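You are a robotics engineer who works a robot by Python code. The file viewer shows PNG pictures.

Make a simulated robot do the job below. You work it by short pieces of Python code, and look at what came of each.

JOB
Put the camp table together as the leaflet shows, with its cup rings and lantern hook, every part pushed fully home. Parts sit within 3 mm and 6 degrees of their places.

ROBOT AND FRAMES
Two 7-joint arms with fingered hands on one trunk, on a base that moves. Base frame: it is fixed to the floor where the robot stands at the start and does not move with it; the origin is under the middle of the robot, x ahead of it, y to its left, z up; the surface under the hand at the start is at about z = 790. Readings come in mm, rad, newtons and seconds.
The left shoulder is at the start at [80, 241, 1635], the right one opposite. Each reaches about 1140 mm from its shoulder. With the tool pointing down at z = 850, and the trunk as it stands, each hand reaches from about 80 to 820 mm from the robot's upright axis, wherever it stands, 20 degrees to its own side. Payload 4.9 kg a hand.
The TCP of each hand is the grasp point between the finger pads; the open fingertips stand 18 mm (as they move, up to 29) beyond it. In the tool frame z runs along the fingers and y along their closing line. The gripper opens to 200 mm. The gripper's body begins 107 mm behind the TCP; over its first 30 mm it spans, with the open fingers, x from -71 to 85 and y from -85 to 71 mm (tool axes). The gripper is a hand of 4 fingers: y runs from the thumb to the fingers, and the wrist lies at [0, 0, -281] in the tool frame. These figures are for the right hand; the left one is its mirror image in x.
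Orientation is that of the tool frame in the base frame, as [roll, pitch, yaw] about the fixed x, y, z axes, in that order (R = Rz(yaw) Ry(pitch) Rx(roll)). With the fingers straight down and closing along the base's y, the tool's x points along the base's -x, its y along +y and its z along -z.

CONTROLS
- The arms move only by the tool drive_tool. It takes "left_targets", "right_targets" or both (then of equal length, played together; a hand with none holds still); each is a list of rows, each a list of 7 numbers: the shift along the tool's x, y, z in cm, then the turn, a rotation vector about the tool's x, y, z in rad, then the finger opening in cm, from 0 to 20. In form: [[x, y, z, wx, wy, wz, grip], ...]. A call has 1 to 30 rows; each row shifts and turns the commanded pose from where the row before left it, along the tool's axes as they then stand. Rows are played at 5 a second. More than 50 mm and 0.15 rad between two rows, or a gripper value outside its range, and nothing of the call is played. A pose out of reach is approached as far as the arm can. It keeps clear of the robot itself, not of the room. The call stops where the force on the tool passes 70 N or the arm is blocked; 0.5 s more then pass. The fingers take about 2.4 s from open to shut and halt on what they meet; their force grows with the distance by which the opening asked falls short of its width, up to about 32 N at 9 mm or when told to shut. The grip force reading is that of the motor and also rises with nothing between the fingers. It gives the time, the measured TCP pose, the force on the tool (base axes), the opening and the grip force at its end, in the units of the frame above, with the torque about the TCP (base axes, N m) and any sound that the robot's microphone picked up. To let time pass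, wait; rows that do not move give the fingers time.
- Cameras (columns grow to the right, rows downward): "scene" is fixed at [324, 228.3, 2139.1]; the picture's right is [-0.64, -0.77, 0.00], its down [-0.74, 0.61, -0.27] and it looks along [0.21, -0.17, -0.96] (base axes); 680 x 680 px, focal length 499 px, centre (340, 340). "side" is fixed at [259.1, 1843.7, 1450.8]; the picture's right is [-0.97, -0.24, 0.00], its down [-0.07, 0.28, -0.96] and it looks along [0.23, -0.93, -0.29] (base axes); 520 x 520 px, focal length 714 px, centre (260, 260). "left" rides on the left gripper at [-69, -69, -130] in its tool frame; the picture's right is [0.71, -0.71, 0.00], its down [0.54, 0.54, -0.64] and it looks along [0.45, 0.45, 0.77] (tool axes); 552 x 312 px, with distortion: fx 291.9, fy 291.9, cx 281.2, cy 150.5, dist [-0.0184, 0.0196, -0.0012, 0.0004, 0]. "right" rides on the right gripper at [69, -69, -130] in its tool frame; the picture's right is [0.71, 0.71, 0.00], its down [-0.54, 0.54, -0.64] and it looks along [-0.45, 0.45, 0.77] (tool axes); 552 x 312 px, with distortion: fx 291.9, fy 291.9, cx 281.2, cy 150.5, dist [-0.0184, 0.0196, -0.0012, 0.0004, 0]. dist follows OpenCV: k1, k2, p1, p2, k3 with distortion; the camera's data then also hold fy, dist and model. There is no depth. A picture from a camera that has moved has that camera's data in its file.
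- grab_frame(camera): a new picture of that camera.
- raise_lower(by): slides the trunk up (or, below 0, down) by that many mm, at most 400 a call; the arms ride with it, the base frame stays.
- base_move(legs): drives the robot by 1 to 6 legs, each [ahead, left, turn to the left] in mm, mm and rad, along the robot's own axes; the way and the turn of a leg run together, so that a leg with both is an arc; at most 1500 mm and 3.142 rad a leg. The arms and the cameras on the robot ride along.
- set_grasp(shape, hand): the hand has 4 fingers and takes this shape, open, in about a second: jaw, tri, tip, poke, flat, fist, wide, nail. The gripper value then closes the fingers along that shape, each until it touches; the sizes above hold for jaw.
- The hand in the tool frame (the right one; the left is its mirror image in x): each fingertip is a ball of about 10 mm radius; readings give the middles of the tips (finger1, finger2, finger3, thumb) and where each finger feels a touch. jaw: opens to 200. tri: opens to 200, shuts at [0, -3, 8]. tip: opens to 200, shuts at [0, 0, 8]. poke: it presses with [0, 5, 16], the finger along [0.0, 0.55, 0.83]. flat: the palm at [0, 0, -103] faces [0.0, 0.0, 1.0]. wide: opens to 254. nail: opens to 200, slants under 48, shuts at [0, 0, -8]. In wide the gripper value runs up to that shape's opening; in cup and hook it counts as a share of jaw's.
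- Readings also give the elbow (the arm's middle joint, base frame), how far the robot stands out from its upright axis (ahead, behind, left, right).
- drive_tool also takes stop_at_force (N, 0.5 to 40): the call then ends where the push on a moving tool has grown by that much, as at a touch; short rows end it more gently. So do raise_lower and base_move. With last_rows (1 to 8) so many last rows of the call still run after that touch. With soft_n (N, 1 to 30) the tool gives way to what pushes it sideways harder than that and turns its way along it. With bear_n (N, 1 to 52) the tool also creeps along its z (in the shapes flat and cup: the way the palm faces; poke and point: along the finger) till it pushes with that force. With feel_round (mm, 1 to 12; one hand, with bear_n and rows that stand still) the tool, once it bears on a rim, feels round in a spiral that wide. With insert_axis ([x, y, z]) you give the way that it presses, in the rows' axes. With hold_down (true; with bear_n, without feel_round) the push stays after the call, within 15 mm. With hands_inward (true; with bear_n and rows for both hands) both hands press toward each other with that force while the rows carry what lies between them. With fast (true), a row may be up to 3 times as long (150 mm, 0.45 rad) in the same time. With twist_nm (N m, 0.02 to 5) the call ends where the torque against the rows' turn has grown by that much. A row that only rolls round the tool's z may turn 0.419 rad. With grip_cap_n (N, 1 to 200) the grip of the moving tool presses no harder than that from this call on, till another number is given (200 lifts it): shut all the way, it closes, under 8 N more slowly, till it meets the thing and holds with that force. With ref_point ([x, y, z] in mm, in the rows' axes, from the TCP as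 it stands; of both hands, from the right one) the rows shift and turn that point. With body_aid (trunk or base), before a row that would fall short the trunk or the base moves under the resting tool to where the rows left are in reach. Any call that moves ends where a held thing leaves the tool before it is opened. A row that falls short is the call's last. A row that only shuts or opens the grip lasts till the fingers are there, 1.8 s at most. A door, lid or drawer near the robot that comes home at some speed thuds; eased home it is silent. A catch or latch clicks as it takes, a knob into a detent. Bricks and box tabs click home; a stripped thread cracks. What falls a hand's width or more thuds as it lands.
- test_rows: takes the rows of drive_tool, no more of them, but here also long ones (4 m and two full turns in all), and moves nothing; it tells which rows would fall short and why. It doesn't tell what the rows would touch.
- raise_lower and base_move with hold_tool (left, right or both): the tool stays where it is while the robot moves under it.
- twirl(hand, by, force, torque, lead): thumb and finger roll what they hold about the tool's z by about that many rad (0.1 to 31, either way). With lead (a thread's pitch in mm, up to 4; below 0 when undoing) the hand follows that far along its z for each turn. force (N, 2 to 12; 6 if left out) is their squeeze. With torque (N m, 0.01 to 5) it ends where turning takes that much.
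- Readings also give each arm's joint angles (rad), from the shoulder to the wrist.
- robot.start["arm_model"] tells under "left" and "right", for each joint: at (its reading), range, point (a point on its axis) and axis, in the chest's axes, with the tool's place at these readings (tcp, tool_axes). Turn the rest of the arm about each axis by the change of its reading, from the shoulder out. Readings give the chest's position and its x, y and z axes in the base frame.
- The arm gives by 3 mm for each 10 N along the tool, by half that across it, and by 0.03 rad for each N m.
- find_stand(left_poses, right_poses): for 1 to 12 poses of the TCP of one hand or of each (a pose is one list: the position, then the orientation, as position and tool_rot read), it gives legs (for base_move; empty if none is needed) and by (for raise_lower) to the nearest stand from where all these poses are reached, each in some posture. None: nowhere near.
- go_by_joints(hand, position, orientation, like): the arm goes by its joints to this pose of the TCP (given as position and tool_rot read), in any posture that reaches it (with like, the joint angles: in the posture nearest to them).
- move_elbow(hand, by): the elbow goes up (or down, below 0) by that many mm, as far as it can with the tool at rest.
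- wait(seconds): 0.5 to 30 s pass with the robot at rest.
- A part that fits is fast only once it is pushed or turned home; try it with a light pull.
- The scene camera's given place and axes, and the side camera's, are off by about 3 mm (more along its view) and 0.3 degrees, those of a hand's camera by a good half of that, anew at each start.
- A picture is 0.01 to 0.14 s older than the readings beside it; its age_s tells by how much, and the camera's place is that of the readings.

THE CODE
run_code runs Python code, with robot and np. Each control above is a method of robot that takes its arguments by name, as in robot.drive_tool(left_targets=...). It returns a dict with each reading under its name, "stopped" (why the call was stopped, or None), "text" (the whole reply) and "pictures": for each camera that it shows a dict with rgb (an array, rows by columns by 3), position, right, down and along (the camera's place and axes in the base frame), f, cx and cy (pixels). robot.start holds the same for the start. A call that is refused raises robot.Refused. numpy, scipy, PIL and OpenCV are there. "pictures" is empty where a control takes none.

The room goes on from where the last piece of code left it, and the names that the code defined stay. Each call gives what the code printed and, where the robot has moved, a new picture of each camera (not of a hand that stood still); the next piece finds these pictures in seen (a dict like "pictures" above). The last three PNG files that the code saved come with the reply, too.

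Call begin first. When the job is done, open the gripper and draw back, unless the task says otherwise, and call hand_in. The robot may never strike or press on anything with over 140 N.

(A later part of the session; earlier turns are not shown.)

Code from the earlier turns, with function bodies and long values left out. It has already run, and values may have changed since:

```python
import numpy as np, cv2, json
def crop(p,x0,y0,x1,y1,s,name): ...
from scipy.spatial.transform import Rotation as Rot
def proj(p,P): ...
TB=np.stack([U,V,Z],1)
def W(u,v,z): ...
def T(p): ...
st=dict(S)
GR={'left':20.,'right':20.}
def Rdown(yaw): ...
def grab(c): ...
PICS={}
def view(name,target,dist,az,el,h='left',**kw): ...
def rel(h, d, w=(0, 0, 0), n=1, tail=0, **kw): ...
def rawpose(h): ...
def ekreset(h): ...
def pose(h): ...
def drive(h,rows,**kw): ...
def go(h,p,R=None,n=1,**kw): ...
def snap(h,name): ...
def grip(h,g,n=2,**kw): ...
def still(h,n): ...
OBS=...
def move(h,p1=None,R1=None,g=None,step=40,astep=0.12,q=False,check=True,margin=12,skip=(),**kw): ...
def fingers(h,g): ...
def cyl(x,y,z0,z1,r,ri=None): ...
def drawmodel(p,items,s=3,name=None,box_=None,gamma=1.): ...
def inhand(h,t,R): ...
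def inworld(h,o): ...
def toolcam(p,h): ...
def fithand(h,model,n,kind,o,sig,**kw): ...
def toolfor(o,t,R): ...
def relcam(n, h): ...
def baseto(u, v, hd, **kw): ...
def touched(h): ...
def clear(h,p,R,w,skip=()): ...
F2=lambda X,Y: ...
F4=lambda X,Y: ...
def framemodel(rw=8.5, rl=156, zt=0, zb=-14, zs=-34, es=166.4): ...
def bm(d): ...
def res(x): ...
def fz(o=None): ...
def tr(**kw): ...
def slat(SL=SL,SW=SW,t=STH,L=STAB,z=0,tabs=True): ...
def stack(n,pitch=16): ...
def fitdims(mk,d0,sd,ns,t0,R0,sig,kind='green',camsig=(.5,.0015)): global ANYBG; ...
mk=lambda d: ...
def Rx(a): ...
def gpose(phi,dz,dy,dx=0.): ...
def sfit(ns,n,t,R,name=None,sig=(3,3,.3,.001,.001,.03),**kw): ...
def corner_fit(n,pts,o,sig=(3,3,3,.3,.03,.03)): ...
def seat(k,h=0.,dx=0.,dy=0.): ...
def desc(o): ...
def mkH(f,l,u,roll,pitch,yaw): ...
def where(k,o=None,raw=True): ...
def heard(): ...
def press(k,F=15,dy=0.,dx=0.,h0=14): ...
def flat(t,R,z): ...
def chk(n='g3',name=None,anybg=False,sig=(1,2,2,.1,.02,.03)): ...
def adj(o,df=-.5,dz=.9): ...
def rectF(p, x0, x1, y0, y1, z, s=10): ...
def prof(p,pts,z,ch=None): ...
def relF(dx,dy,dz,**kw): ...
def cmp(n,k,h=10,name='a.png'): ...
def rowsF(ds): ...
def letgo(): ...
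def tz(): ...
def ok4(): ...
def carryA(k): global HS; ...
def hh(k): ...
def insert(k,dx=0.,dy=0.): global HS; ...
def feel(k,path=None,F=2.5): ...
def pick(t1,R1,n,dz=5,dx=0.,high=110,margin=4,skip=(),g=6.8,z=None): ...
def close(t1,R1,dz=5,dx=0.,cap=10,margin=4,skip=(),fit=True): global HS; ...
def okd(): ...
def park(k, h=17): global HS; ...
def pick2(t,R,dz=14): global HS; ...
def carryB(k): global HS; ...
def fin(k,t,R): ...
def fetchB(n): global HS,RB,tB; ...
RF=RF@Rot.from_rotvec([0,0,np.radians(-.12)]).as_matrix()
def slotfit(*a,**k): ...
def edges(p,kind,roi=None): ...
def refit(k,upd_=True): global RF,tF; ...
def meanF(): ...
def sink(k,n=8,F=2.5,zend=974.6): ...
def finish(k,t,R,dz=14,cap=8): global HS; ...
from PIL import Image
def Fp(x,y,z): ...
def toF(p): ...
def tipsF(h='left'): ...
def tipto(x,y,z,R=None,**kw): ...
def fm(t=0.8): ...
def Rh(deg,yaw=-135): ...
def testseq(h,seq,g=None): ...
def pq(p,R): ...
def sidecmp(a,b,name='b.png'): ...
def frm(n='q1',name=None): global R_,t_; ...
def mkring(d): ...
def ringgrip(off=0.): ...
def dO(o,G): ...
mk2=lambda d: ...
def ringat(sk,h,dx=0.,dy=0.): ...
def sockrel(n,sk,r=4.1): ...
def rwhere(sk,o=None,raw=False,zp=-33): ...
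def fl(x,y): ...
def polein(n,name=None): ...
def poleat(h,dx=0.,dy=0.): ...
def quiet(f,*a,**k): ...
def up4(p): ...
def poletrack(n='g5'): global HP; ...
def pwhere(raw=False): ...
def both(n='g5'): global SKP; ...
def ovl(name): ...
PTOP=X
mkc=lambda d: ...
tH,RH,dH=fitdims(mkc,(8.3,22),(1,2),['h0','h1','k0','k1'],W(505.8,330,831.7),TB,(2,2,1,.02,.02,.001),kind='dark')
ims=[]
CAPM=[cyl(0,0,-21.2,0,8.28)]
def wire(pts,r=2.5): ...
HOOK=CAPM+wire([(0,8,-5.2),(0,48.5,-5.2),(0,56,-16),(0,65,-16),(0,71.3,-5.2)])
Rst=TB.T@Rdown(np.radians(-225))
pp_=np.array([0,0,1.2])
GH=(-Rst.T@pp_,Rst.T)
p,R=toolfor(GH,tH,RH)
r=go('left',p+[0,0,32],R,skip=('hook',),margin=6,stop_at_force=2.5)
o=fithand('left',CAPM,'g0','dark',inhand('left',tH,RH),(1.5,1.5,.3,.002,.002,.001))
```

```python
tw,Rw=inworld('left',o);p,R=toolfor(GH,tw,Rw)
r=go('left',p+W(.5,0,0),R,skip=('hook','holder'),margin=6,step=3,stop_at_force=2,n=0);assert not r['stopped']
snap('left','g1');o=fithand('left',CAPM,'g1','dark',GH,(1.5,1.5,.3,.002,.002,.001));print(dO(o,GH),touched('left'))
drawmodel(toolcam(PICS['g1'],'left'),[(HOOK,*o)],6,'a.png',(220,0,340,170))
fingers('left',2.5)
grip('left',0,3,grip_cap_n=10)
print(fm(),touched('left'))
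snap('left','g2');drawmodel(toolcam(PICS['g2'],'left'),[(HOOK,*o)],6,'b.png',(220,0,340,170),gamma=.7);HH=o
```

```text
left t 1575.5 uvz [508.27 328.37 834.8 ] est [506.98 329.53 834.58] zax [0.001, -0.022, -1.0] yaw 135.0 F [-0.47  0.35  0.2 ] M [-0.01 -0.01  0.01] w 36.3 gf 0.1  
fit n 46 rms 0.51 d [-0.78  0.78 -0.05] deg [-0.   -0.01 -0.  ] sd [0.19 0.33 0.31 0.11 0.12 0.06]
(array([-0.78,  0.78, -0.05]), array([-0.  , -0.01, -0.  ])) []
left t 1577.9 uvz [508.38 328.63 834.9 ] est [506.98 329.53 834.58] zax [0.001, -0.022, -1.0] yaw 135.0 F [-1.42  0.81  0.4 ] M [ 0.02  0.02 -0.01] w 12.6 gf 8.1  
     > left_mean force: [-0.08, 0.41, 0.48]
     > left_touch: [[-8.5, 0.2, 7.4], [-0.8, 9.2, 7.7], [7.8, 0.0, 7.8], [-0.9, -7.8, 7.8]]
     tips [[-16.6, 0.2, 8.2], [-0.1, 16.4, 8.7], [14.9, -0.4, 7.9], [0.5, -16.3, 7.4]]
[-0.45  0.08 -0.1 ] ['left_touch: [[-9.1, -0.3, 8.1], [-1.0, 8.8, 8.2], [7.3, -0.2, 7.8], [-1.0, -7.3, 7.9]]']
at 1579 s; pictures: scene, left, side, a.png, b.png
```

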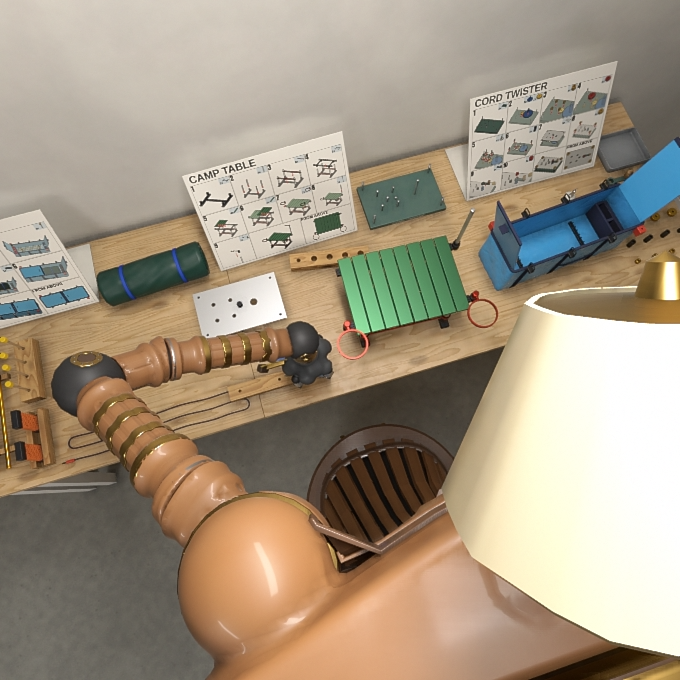

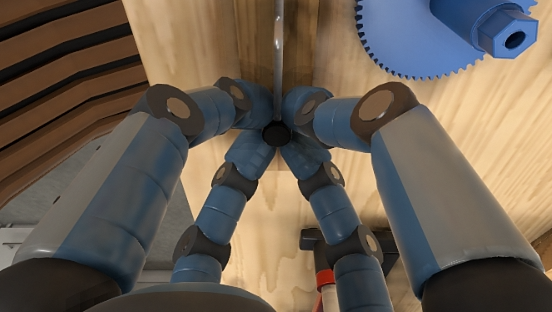

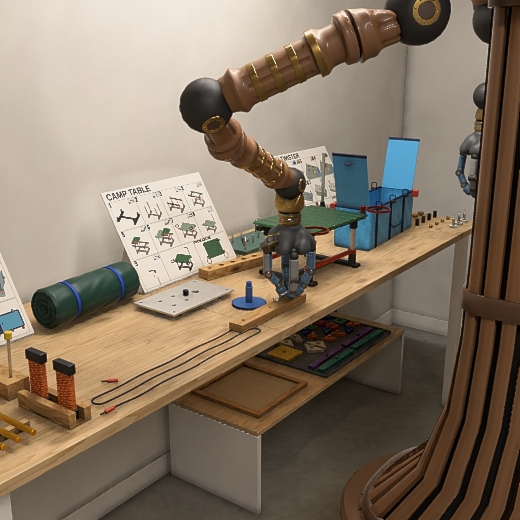

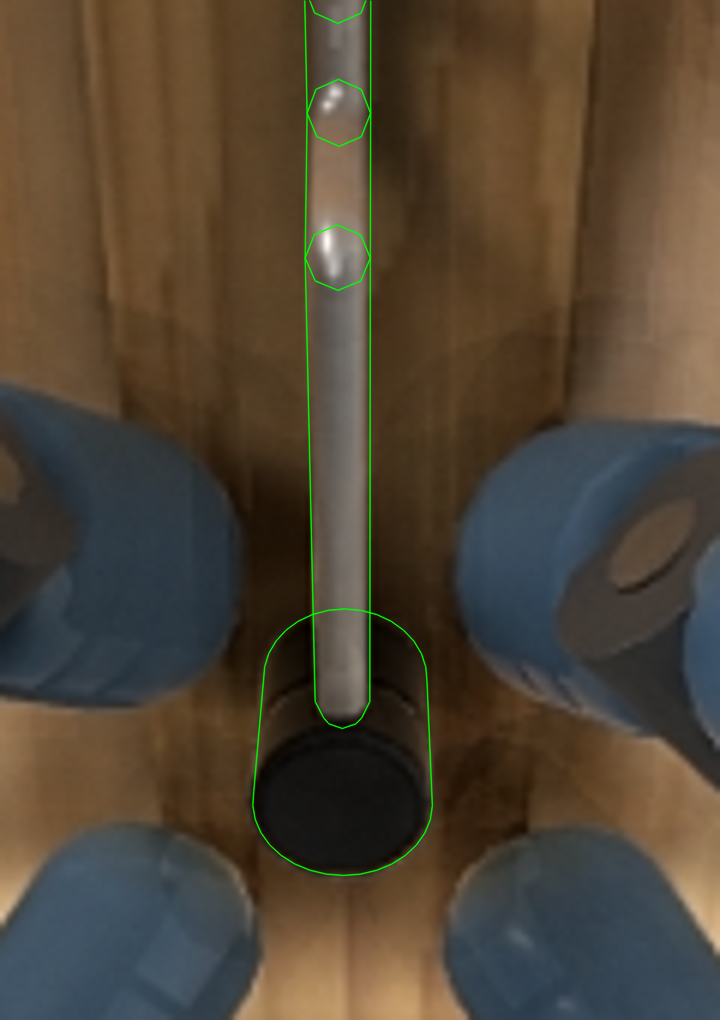

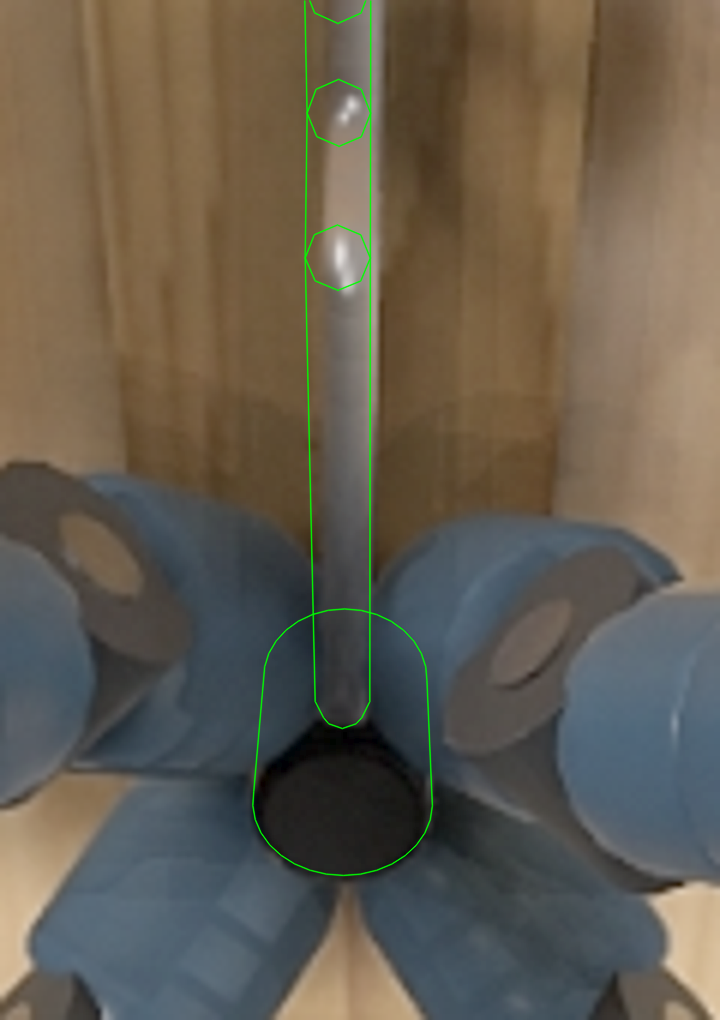

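```python
for i in range(3):
    r=rel('left',(0,0,7),n=5,stop_at_force=3);print(i,T(rawpose('left')[0]),T(st['left_ft_force']),r['stopped'],heard());assert not r['stopped']
r=rel('left',(0,12,15),n=4,stop_at_force=3);assert not r['stopped']
r=rel('left',(0,40,20),n=4,stop_at_force=3);assert not r['stopped']
snap('left','g3');drawmodel(toolcam(PICS['g3'],'left'),[(HOOK,*HH)],6,'a.png',(220,0,340,170),gamma=.7);crop(grab('side'),240,240,330,330,10,'b.png');print(touched('left'))
```

```text
0 [507.58 328.73 841.1 ] [ 0.35 -0.07 -1.  ] None []
1 [506.93 329.   849.7 ] [ 0.1 -0.5 -0.1] None []
2 [508.42 329.84 855.3 ] [ 0.08 -0.18  0.4 ] None []
['left_touch: [[-9.6, -0.1, 8.6], [-1.0, 9.1, 8.3], [7.9, 1.0, 7.9], [-0.9, -8.6, 8.2]]']
at 1587 s; pictures: scene, left, side, a.png, b.png
```

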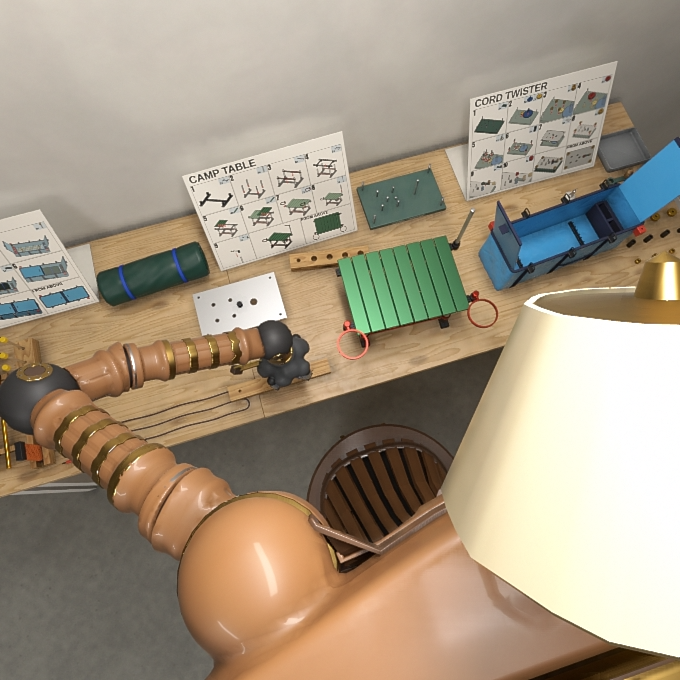

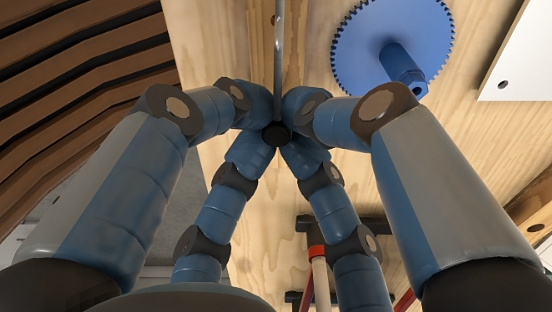

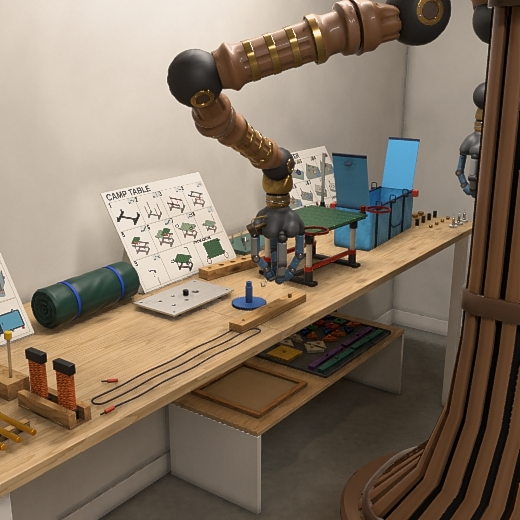

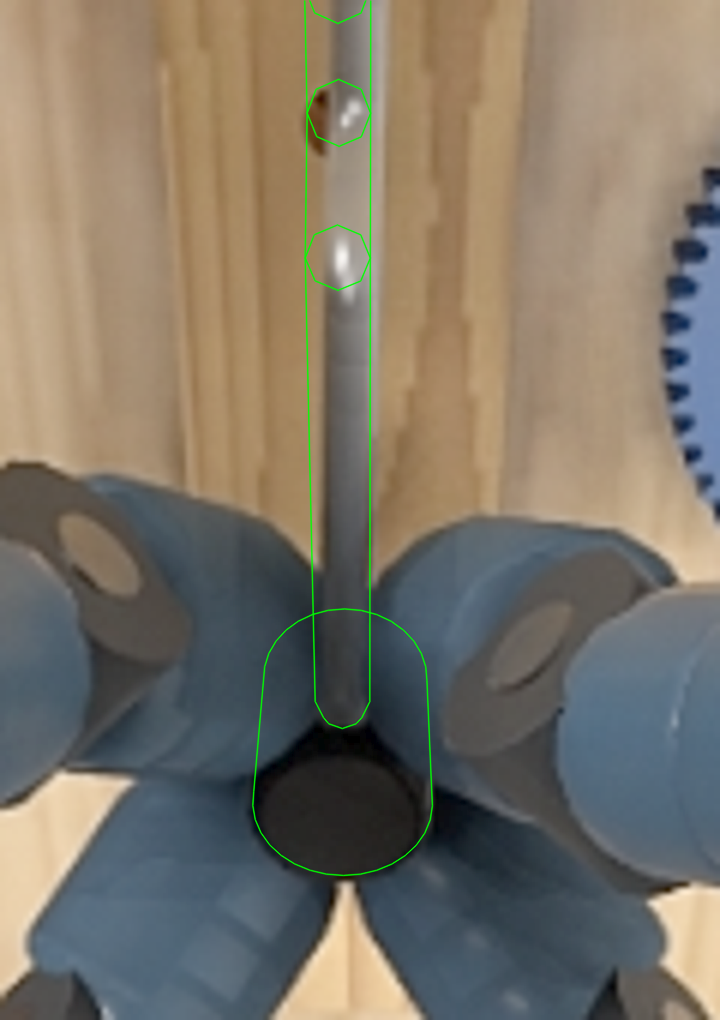

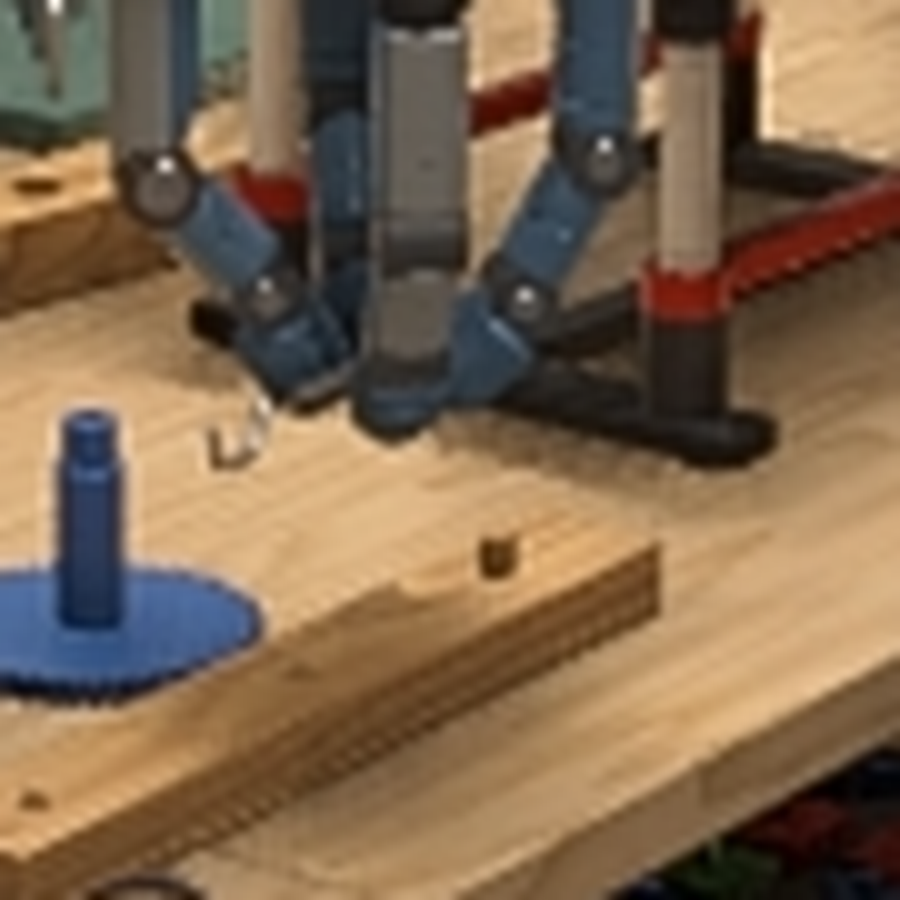

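```python
HH=(HH[0]+HH[1]@np.array([0,-.4,0]),HH[1]@Rot.from_rotvec([0,0,np.radians(-1.3)]).as_matrix())
rel('left',(0,20,130),n=4);rel('left',(0,0,200),n=6)
baseto(115,-110,0)
RFt=RF@Rot.from_rotvec([0,0,np.radians(-.4)]).as_matrix()
def hookat(h,dx=0.,dy=0.): return PTOP+RF@np.array([dx,dy,21.2+h]),RFt   # h: cap mouth above pole top
p,R=toolfor(HH,*hookat(35,12,0));print(T(p))
move('left',p+[0,0,30],R,q=True);go('left',p,R)
snap('left','g4');drawmodel(relcam('g4','left'),[(HOOK,*inworld('left',HH)),([cyl(0,0,-168,0,5)],PTOP,RF)],8,'a.png',(220,0,340,150),gamma=.8)
```

```text
base uv [ 115.45 -114.1 ] -0.11459155902616475 None
[ 700.1  -126.19 1181.  ]
left t 1597.2 uvz [ 701.18 -125.77 1181.8 ] est [ 700.42 -126.05 1181.19] zax [-0.0, 0.001, -1.0] yaw 133.2 F [-0.17  0.15 -0.5 ] M [ 0.02 -0.01 -0.02] w 12.4 gf 10.4  
     > left_touch: [[-8.9, -0.1, 8.1], [-1.1, 9.2, 8.4], [8.0, -0.1, 8.4], [-0.1, -7.6, 7.2]]
at 1597 s; pictures: scene, right, left, side, a.png
```

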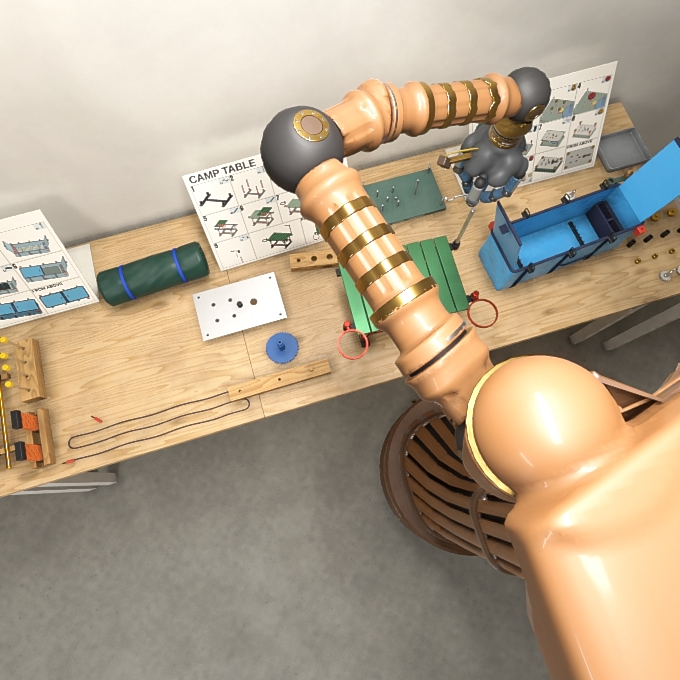

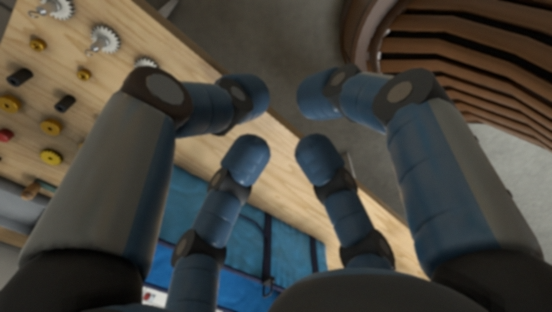

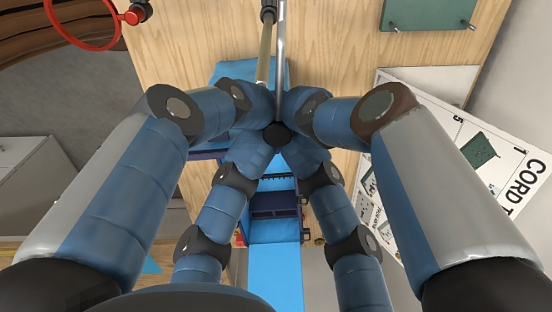

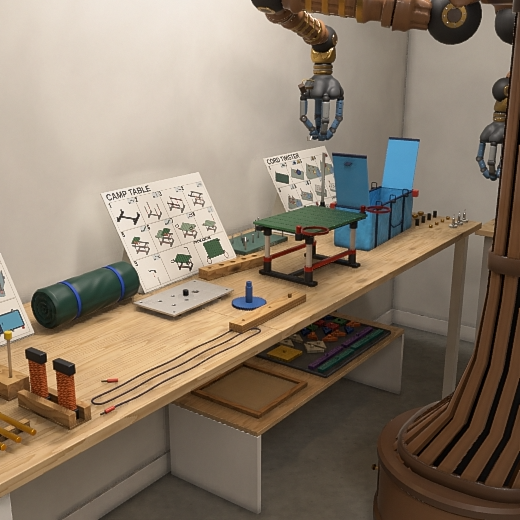

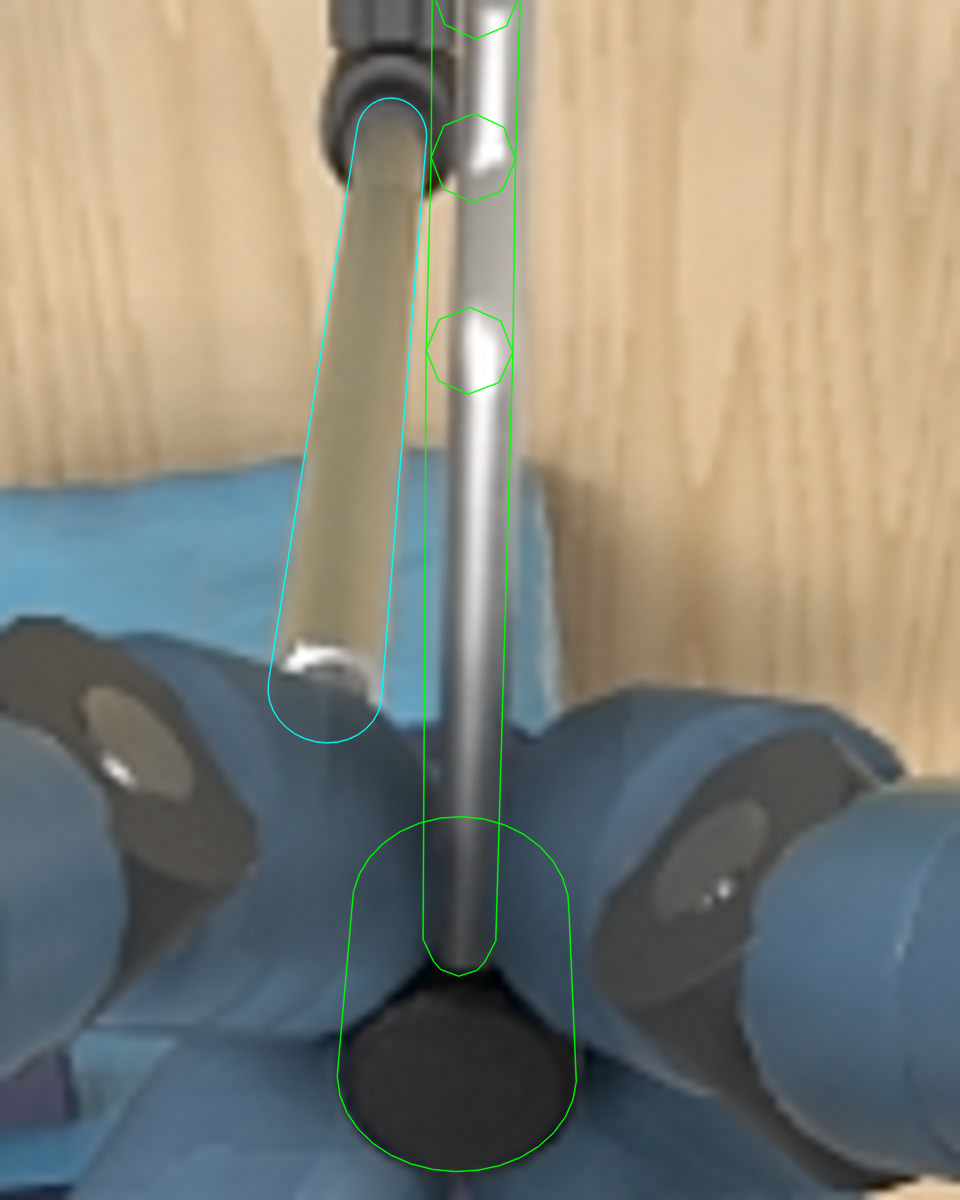

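```python
HH=(HH[0],HH[1]@Rot.from_rotvec([0,0,np.radians(-1.25)]).as_matrix())
p,R=toolfor(HH,*hookat(30,12,-15));go('left',p,R)
snap('left','g4');pc=relcam('g4','left');drawmodel(pc,[(HOOK,*inworld('left',HH)),([cyl(0,0,-168,-1.3,5),cyl(0,0,-.1,0,3.8)],PTOP,RF)],12,'a.png',(245,35,315,150),gamma=.8)
print(proj(pc,PTOP),proj(pc,inworld('left',HH)[0]))
```

```text
left t 1598.7 uvz [ 700.1  -140.31 1175.3 ] est [ 699.49 -140.99 1175.83] zax [-0.001, 0.001, -1.0] yaw 134.4 F [-0.64 -0.81  0.3 ] M [ 0.01 -0.02 -0.01] w 12.9 gf 10.1  
     > left_touch: [[-9.1, 0.2, 7.3], [-1.0, 8.0, 7.4], [8.0, -0.1, 7.9], [0.0, -8.7, 7.8]]
[[259.85  68.78]] [[276.6  134.36]]
at 1599 s; pictures: scene, left, side, a.png
```

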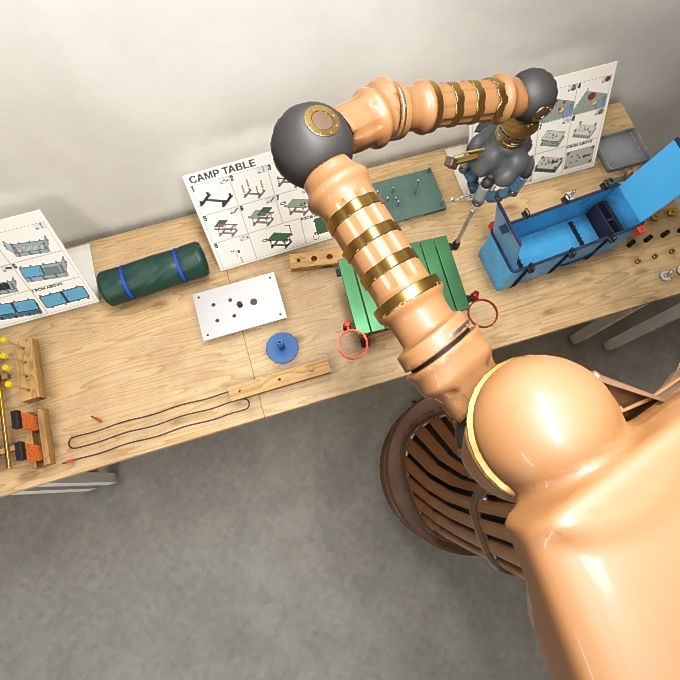

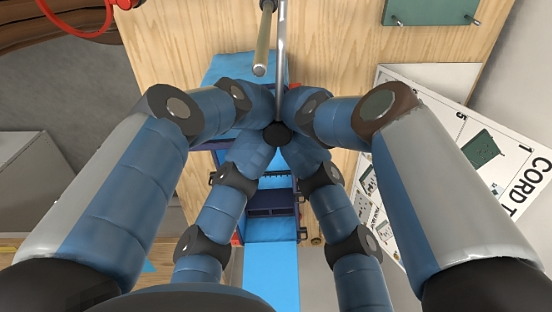

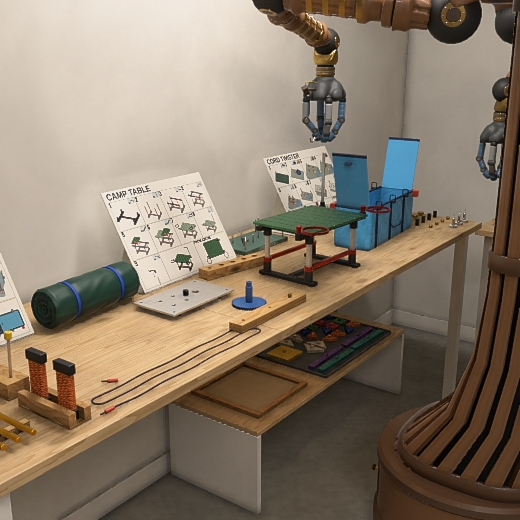

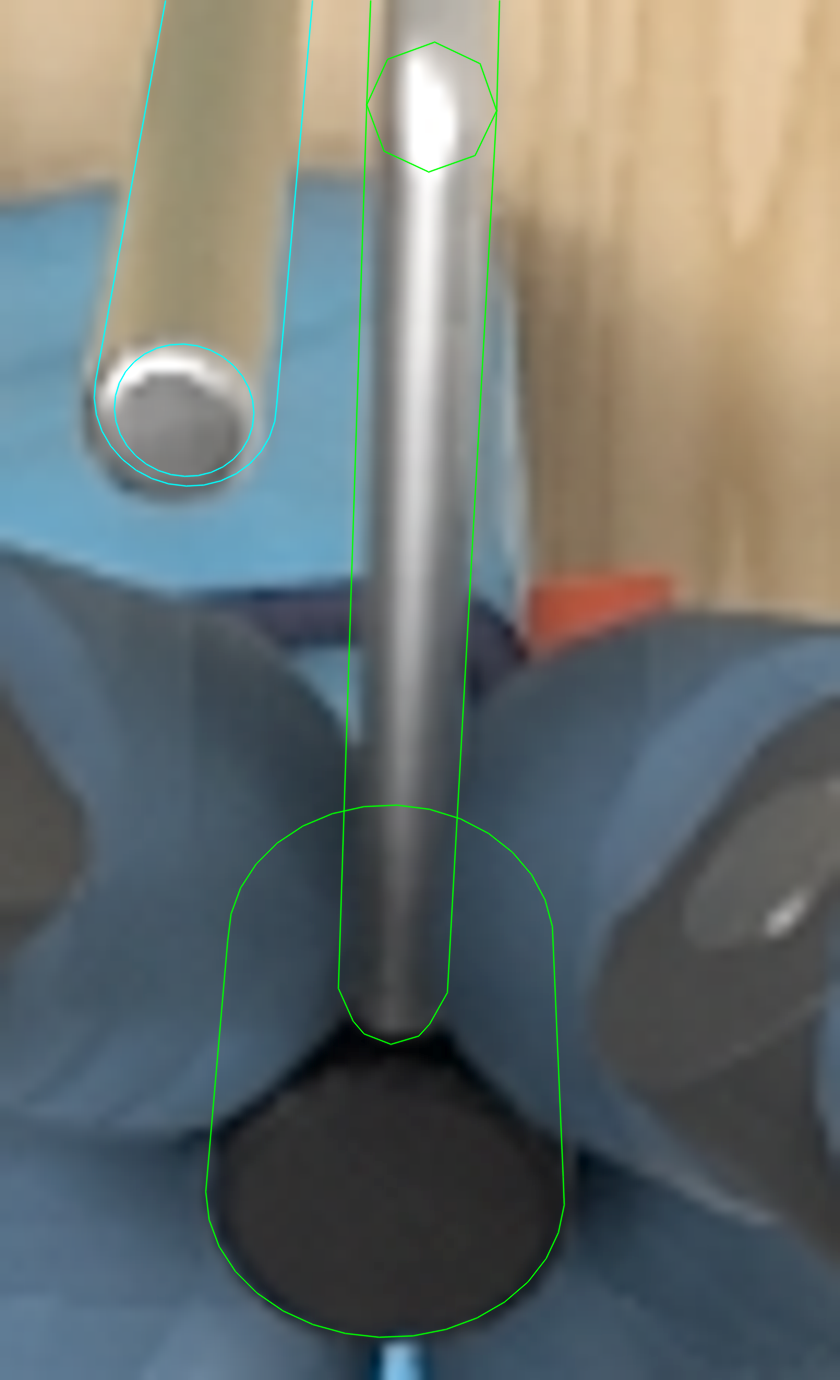

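```python
PTOP=PTOP+W(-.7,-.7,0);HH=(HH[0]+HH[1]@np.array([.35,0,0]),HH[1]@Rot.from_rotvec([0,0,np.radians(-.2)]).as_matrix())
def hwhere(raw=False):
    p,R=rawpose('left') if raw else pose('left');return np.round(RF.T@(p+R@(HH[0]+HH[1]@np.array([0,0,-21.2]))-PTOP),1)
w=hwhere();print(w);relF(-w[0],-w[1],-12,n=5);print(hwhere())
snap('left','g5');drawmodel(relcam('g5','left'),[(HOOK,*inworld('left',HH)),([cyl(0,0,-168,-1.3,5),cyl(0,0,-.1,0,3.8)],PTOP,RF)],10,'a.png',(245,10,315,150),gamma=.8)
w=hwhere();relF(-w[0],-w[1],-w[2]+5,n=6);print(hwhere(),clear('left',*pose('left'),13,skip=('pole',)))
snap('left','g6');drawmodel(relcam('g6','left'),[(HOOK,*inworld('left',HH)),([cyl(0,0,-168,-1.3,5),cyl(0,0,-.1,0,3.8)],PTOP,RF)],10,'b.png',(245,10,315,150),gamma=.8)
```

```text
[ 13.1 -14.1  29.8]
[ 0.1  0.1 17.9]
[0.  0.1 4.7] (45.0, 'lidL')
at 1602 s; pictures: scene, left, side, a.png, b.png
```

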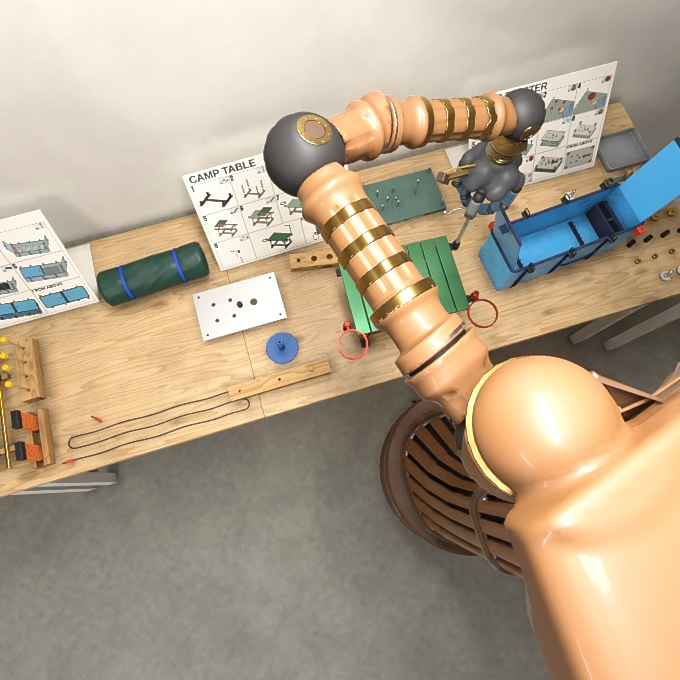

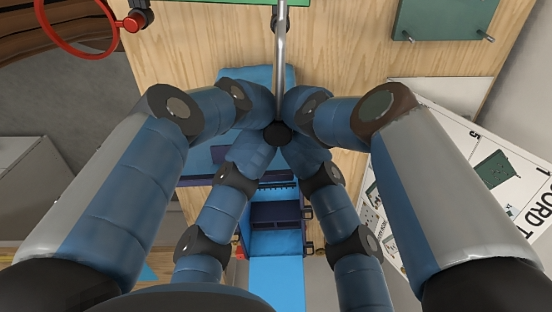

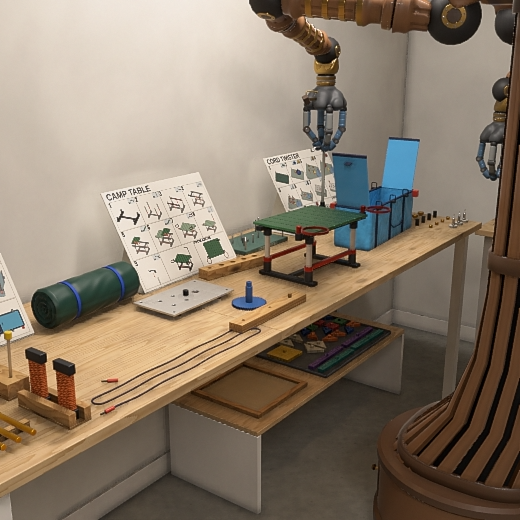

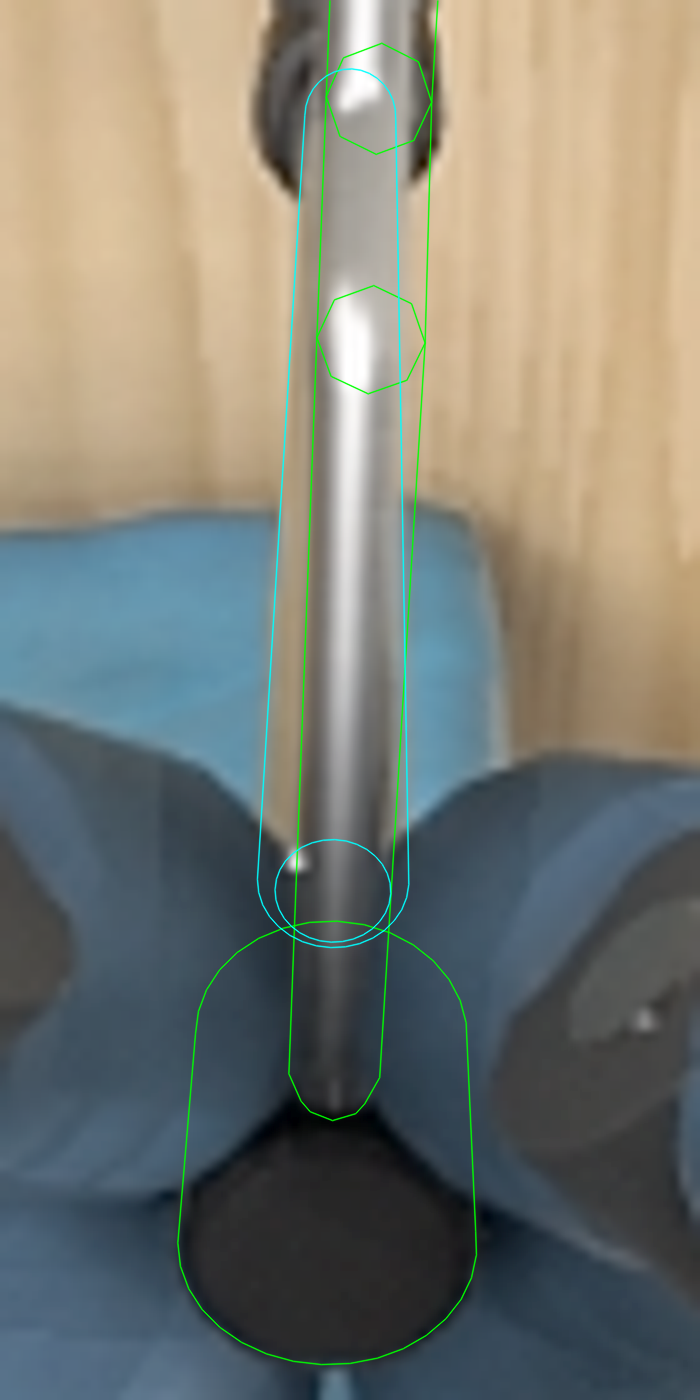

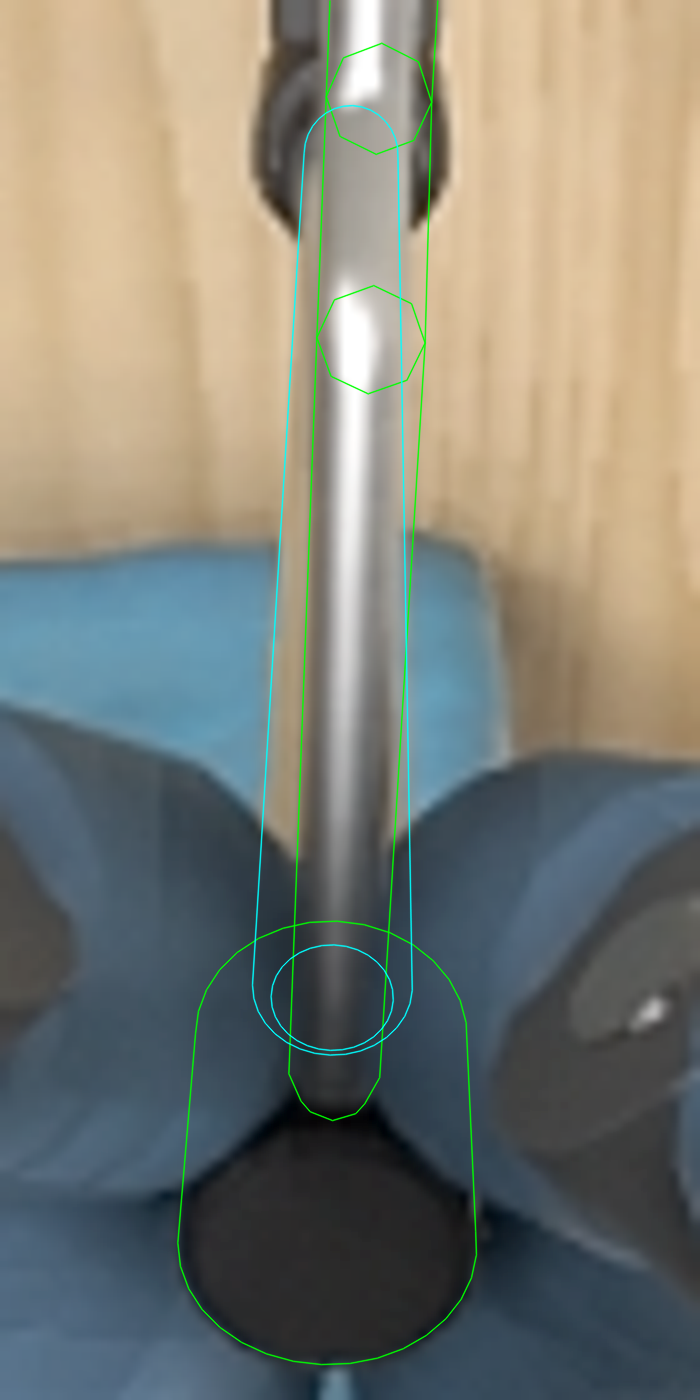

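```python
d=np.zeros(2)
for i in range(22):
    relF(d[0],d[1],-1.0,n=2);h_=heard();f=fm(.6);print(hwhere(),hwhere(True),np.round(f,2),np.round(RF.T@st['left_torque'],2),h_,heard())
    d=np.clip(np.where(abs(f[:2])>.6,f[:2]*.25,0),-.4,.4)
    if f[2]>(2.0 if hwhere()[2]>-9 else 4.5) or h_ or heard() or np.hypot(*f[:2])>2.5: break
snap('left','g6');drawmodel(relcam('g6','left'),[(HOOK,*inworld('left',HH)),([cyl(0,0,-168,-1.3,5),cyl(0,0,-.1,0,3.8)],PTOP,RF)],10,'b.png',(245,10,315,150),gamma=.8)
```

```text
[0.  0.1 3.7] [0.1 0.4 3.7] [-0.12 -0.27 -0.2 ] [0.   0.02 0.02] [] []
[-0.   0.2  2.6] [0.  1.3 2. ] [-0.19  0.01  0.09] [-0.02 -0.03  0.02] [] []
[-0.   0.1  1.5] [ 0.1 -0.5  0.6] [ 0.14  0.09 -0.25] [-0.03  0.03 -0.01] [] []
[0.1 0.2 0.4] [ 0.8  0.2 -0.3] [ 0.21 -0.26  0.18] [-0.04 -0.03  0.02] [] []
[ 0.1  0.2 -0.6] [ 0.4  0.6 -0.7] [ 0.3   0.07 -0.24] [-0.02  0.    0.01] [] []
[ 0.1  0.2 -1.8] [-0.5  0.4 -3.1] [-0.14  0.17  0.05] [-0.01 -0.04  0.  ] [] []
[-0.1  0.2 -2.8] [-1.1 -0.5 -2.4] [0.72 0.25 0.19] [-0.01 -0.03  0.01] [] []
[ 0.   0.2 -3.8] [-0.5  0.3 -4. ] [ 0.25 -0.11 -0.45] [ 0.01  0.   -0.01] [] []
[-0.   0.3 -5. ] [-0.5  1.3 -6.3] [0.12 0.21 0.03] [0.01 0.   0.01] [] []
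[-0.   0.4 -6. ] [-0.3  1.7 -6.2] [ 0.31 -0.11  0.07] [-0.03 -0.01  0.03] [] []
[-0.   0.4 -7. ] [-0.3  1.7 -6.2] [ 0.43 -0.35 -0.01] [-0.01  0.   -0.02] [] []
[-0.   0.5 -8. ] [ 0.3  0.9 -7.6] [-0.17  0.12 -0.45] [ 0.02 -0.01  0.01] [] []
[-0.1  0.4 -8.9] [-0.5  0.  -8.3] [ 0.12 -0.04 -0.29] [ 0.01 -0.02 -0.01] [] []
[ 0.   0.5 -9.8] [ 1.   0.8 -9.3] [ 0.09 -0.23 -0.12] [-0.02  0.    0.  ] [] []
[  0.1   0.5 -10.8] [  0.2   0.5 -10.6] [ 0.12  0.22 -0.37] [ 0.02 -0.02  0.03] [] []
[  0.    0.5 -11.7] [ -0.1   0.8 -11. ] [0.5  0.12 1.52] [ 0.    0.02 -0.01] [] []
[  0.    0.5 -12.7] [  0.    0.6 -11.1] [1.18 1.39 4.67] [-0.01 -0.    0.  ] ['heard: snap'] []
at 1628 s; pictures: scene, left, side, b.png
```

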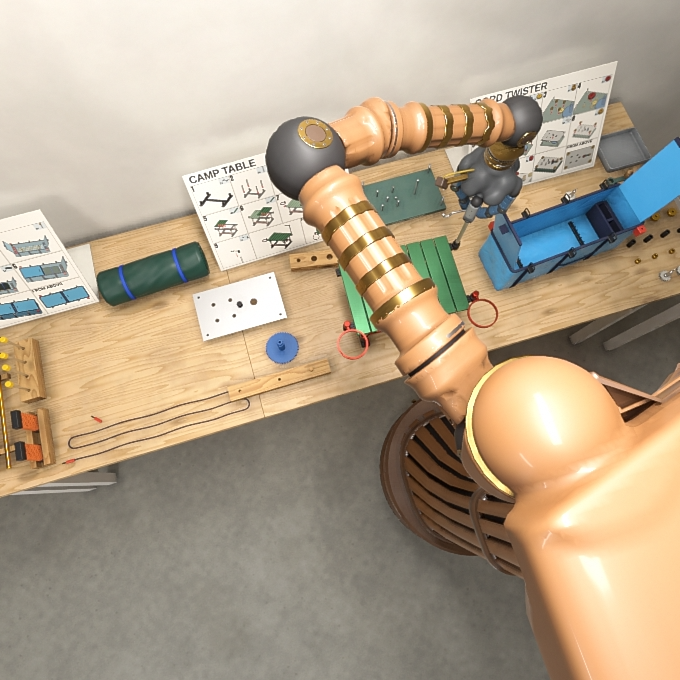

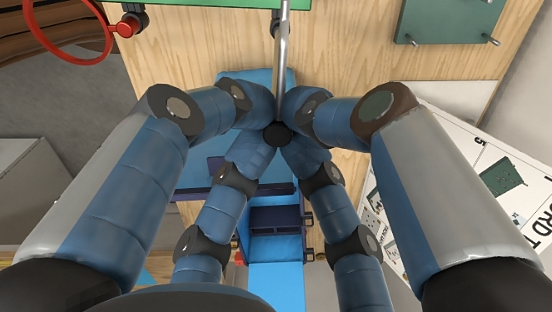

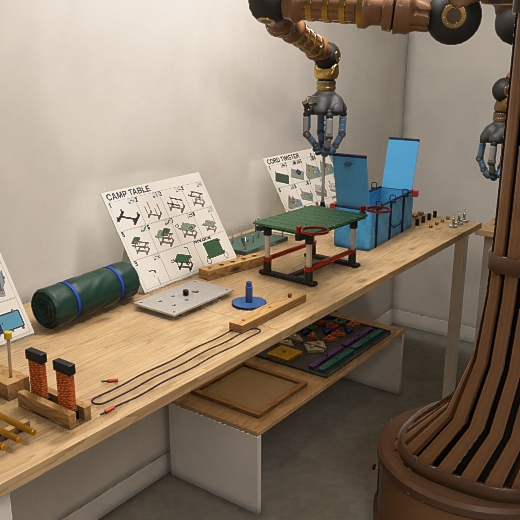

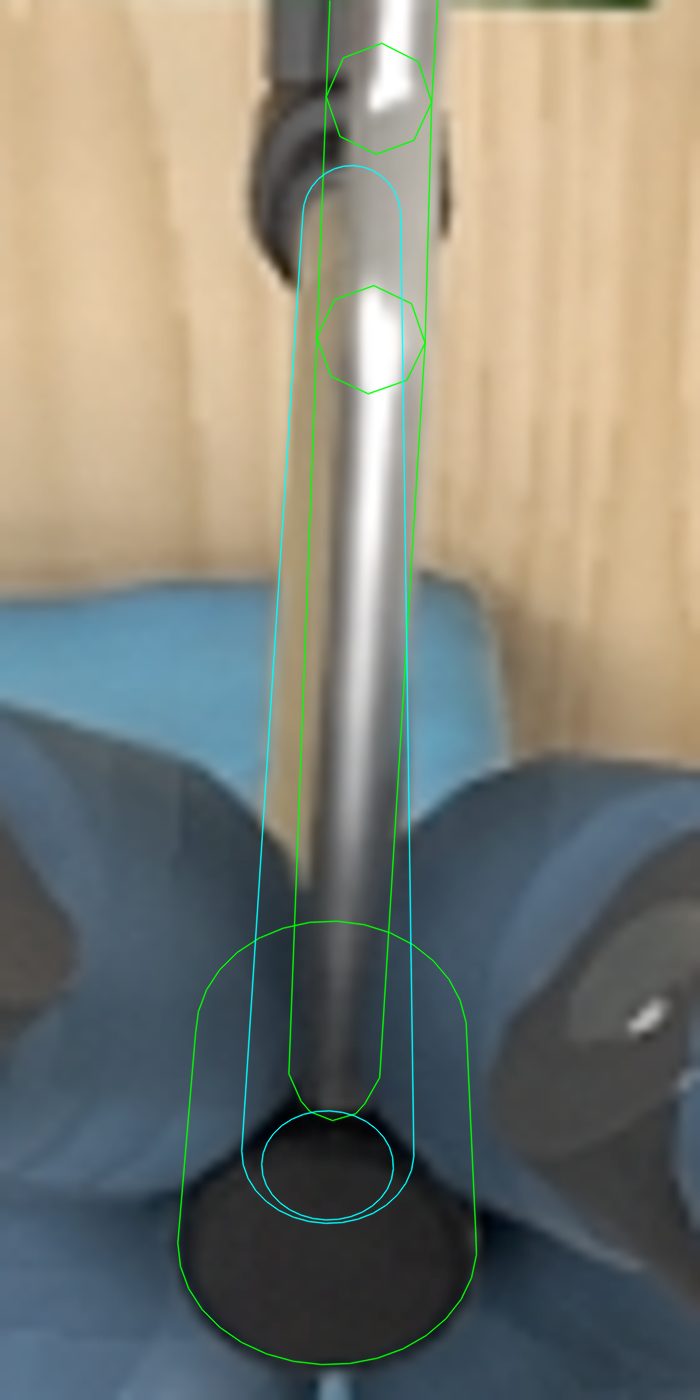

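```python
relF(.2,.25,.9,n=2);print(heard())
GR['left']=3.6;drive('left',still('left',4));print(heard(),touched('left'),st['left_gripper_width']);ekreset('left')
r=rel('left',(0,0,45),n=8,stop_at_force=2);print(r['stopped'],heard(),touched('left'))
OBS['hook']=((675,700),(-136,-48),1137)
snap('left','z0')
rel('left',(0,0,25),n=2);fingers('left',8)
tHk=PTOP+[0,0,21.2-11.2]
view('z1',T(tHk)+[0,35,0],250,-90,80);view('z2',T(tHk)+[0,35,-20],280,-5,35)
ims=[]
for n in('z1','z2'):
    q=proj(PICS[n],tHk+W(0,35,0))[0].astype(int);ims.append(drawmodel(n,[(HOOK,tHk,RFt)],7,None,(q[0]-60,q[1]-60,q[0]+60,q[1]+60)))
Image.fromarray(np.hstack(ims)).save('a.png')
```

```text
[]
[] [] 35.7
None [] []
at 1640 s; pictures: scene, left, side, a.png
```

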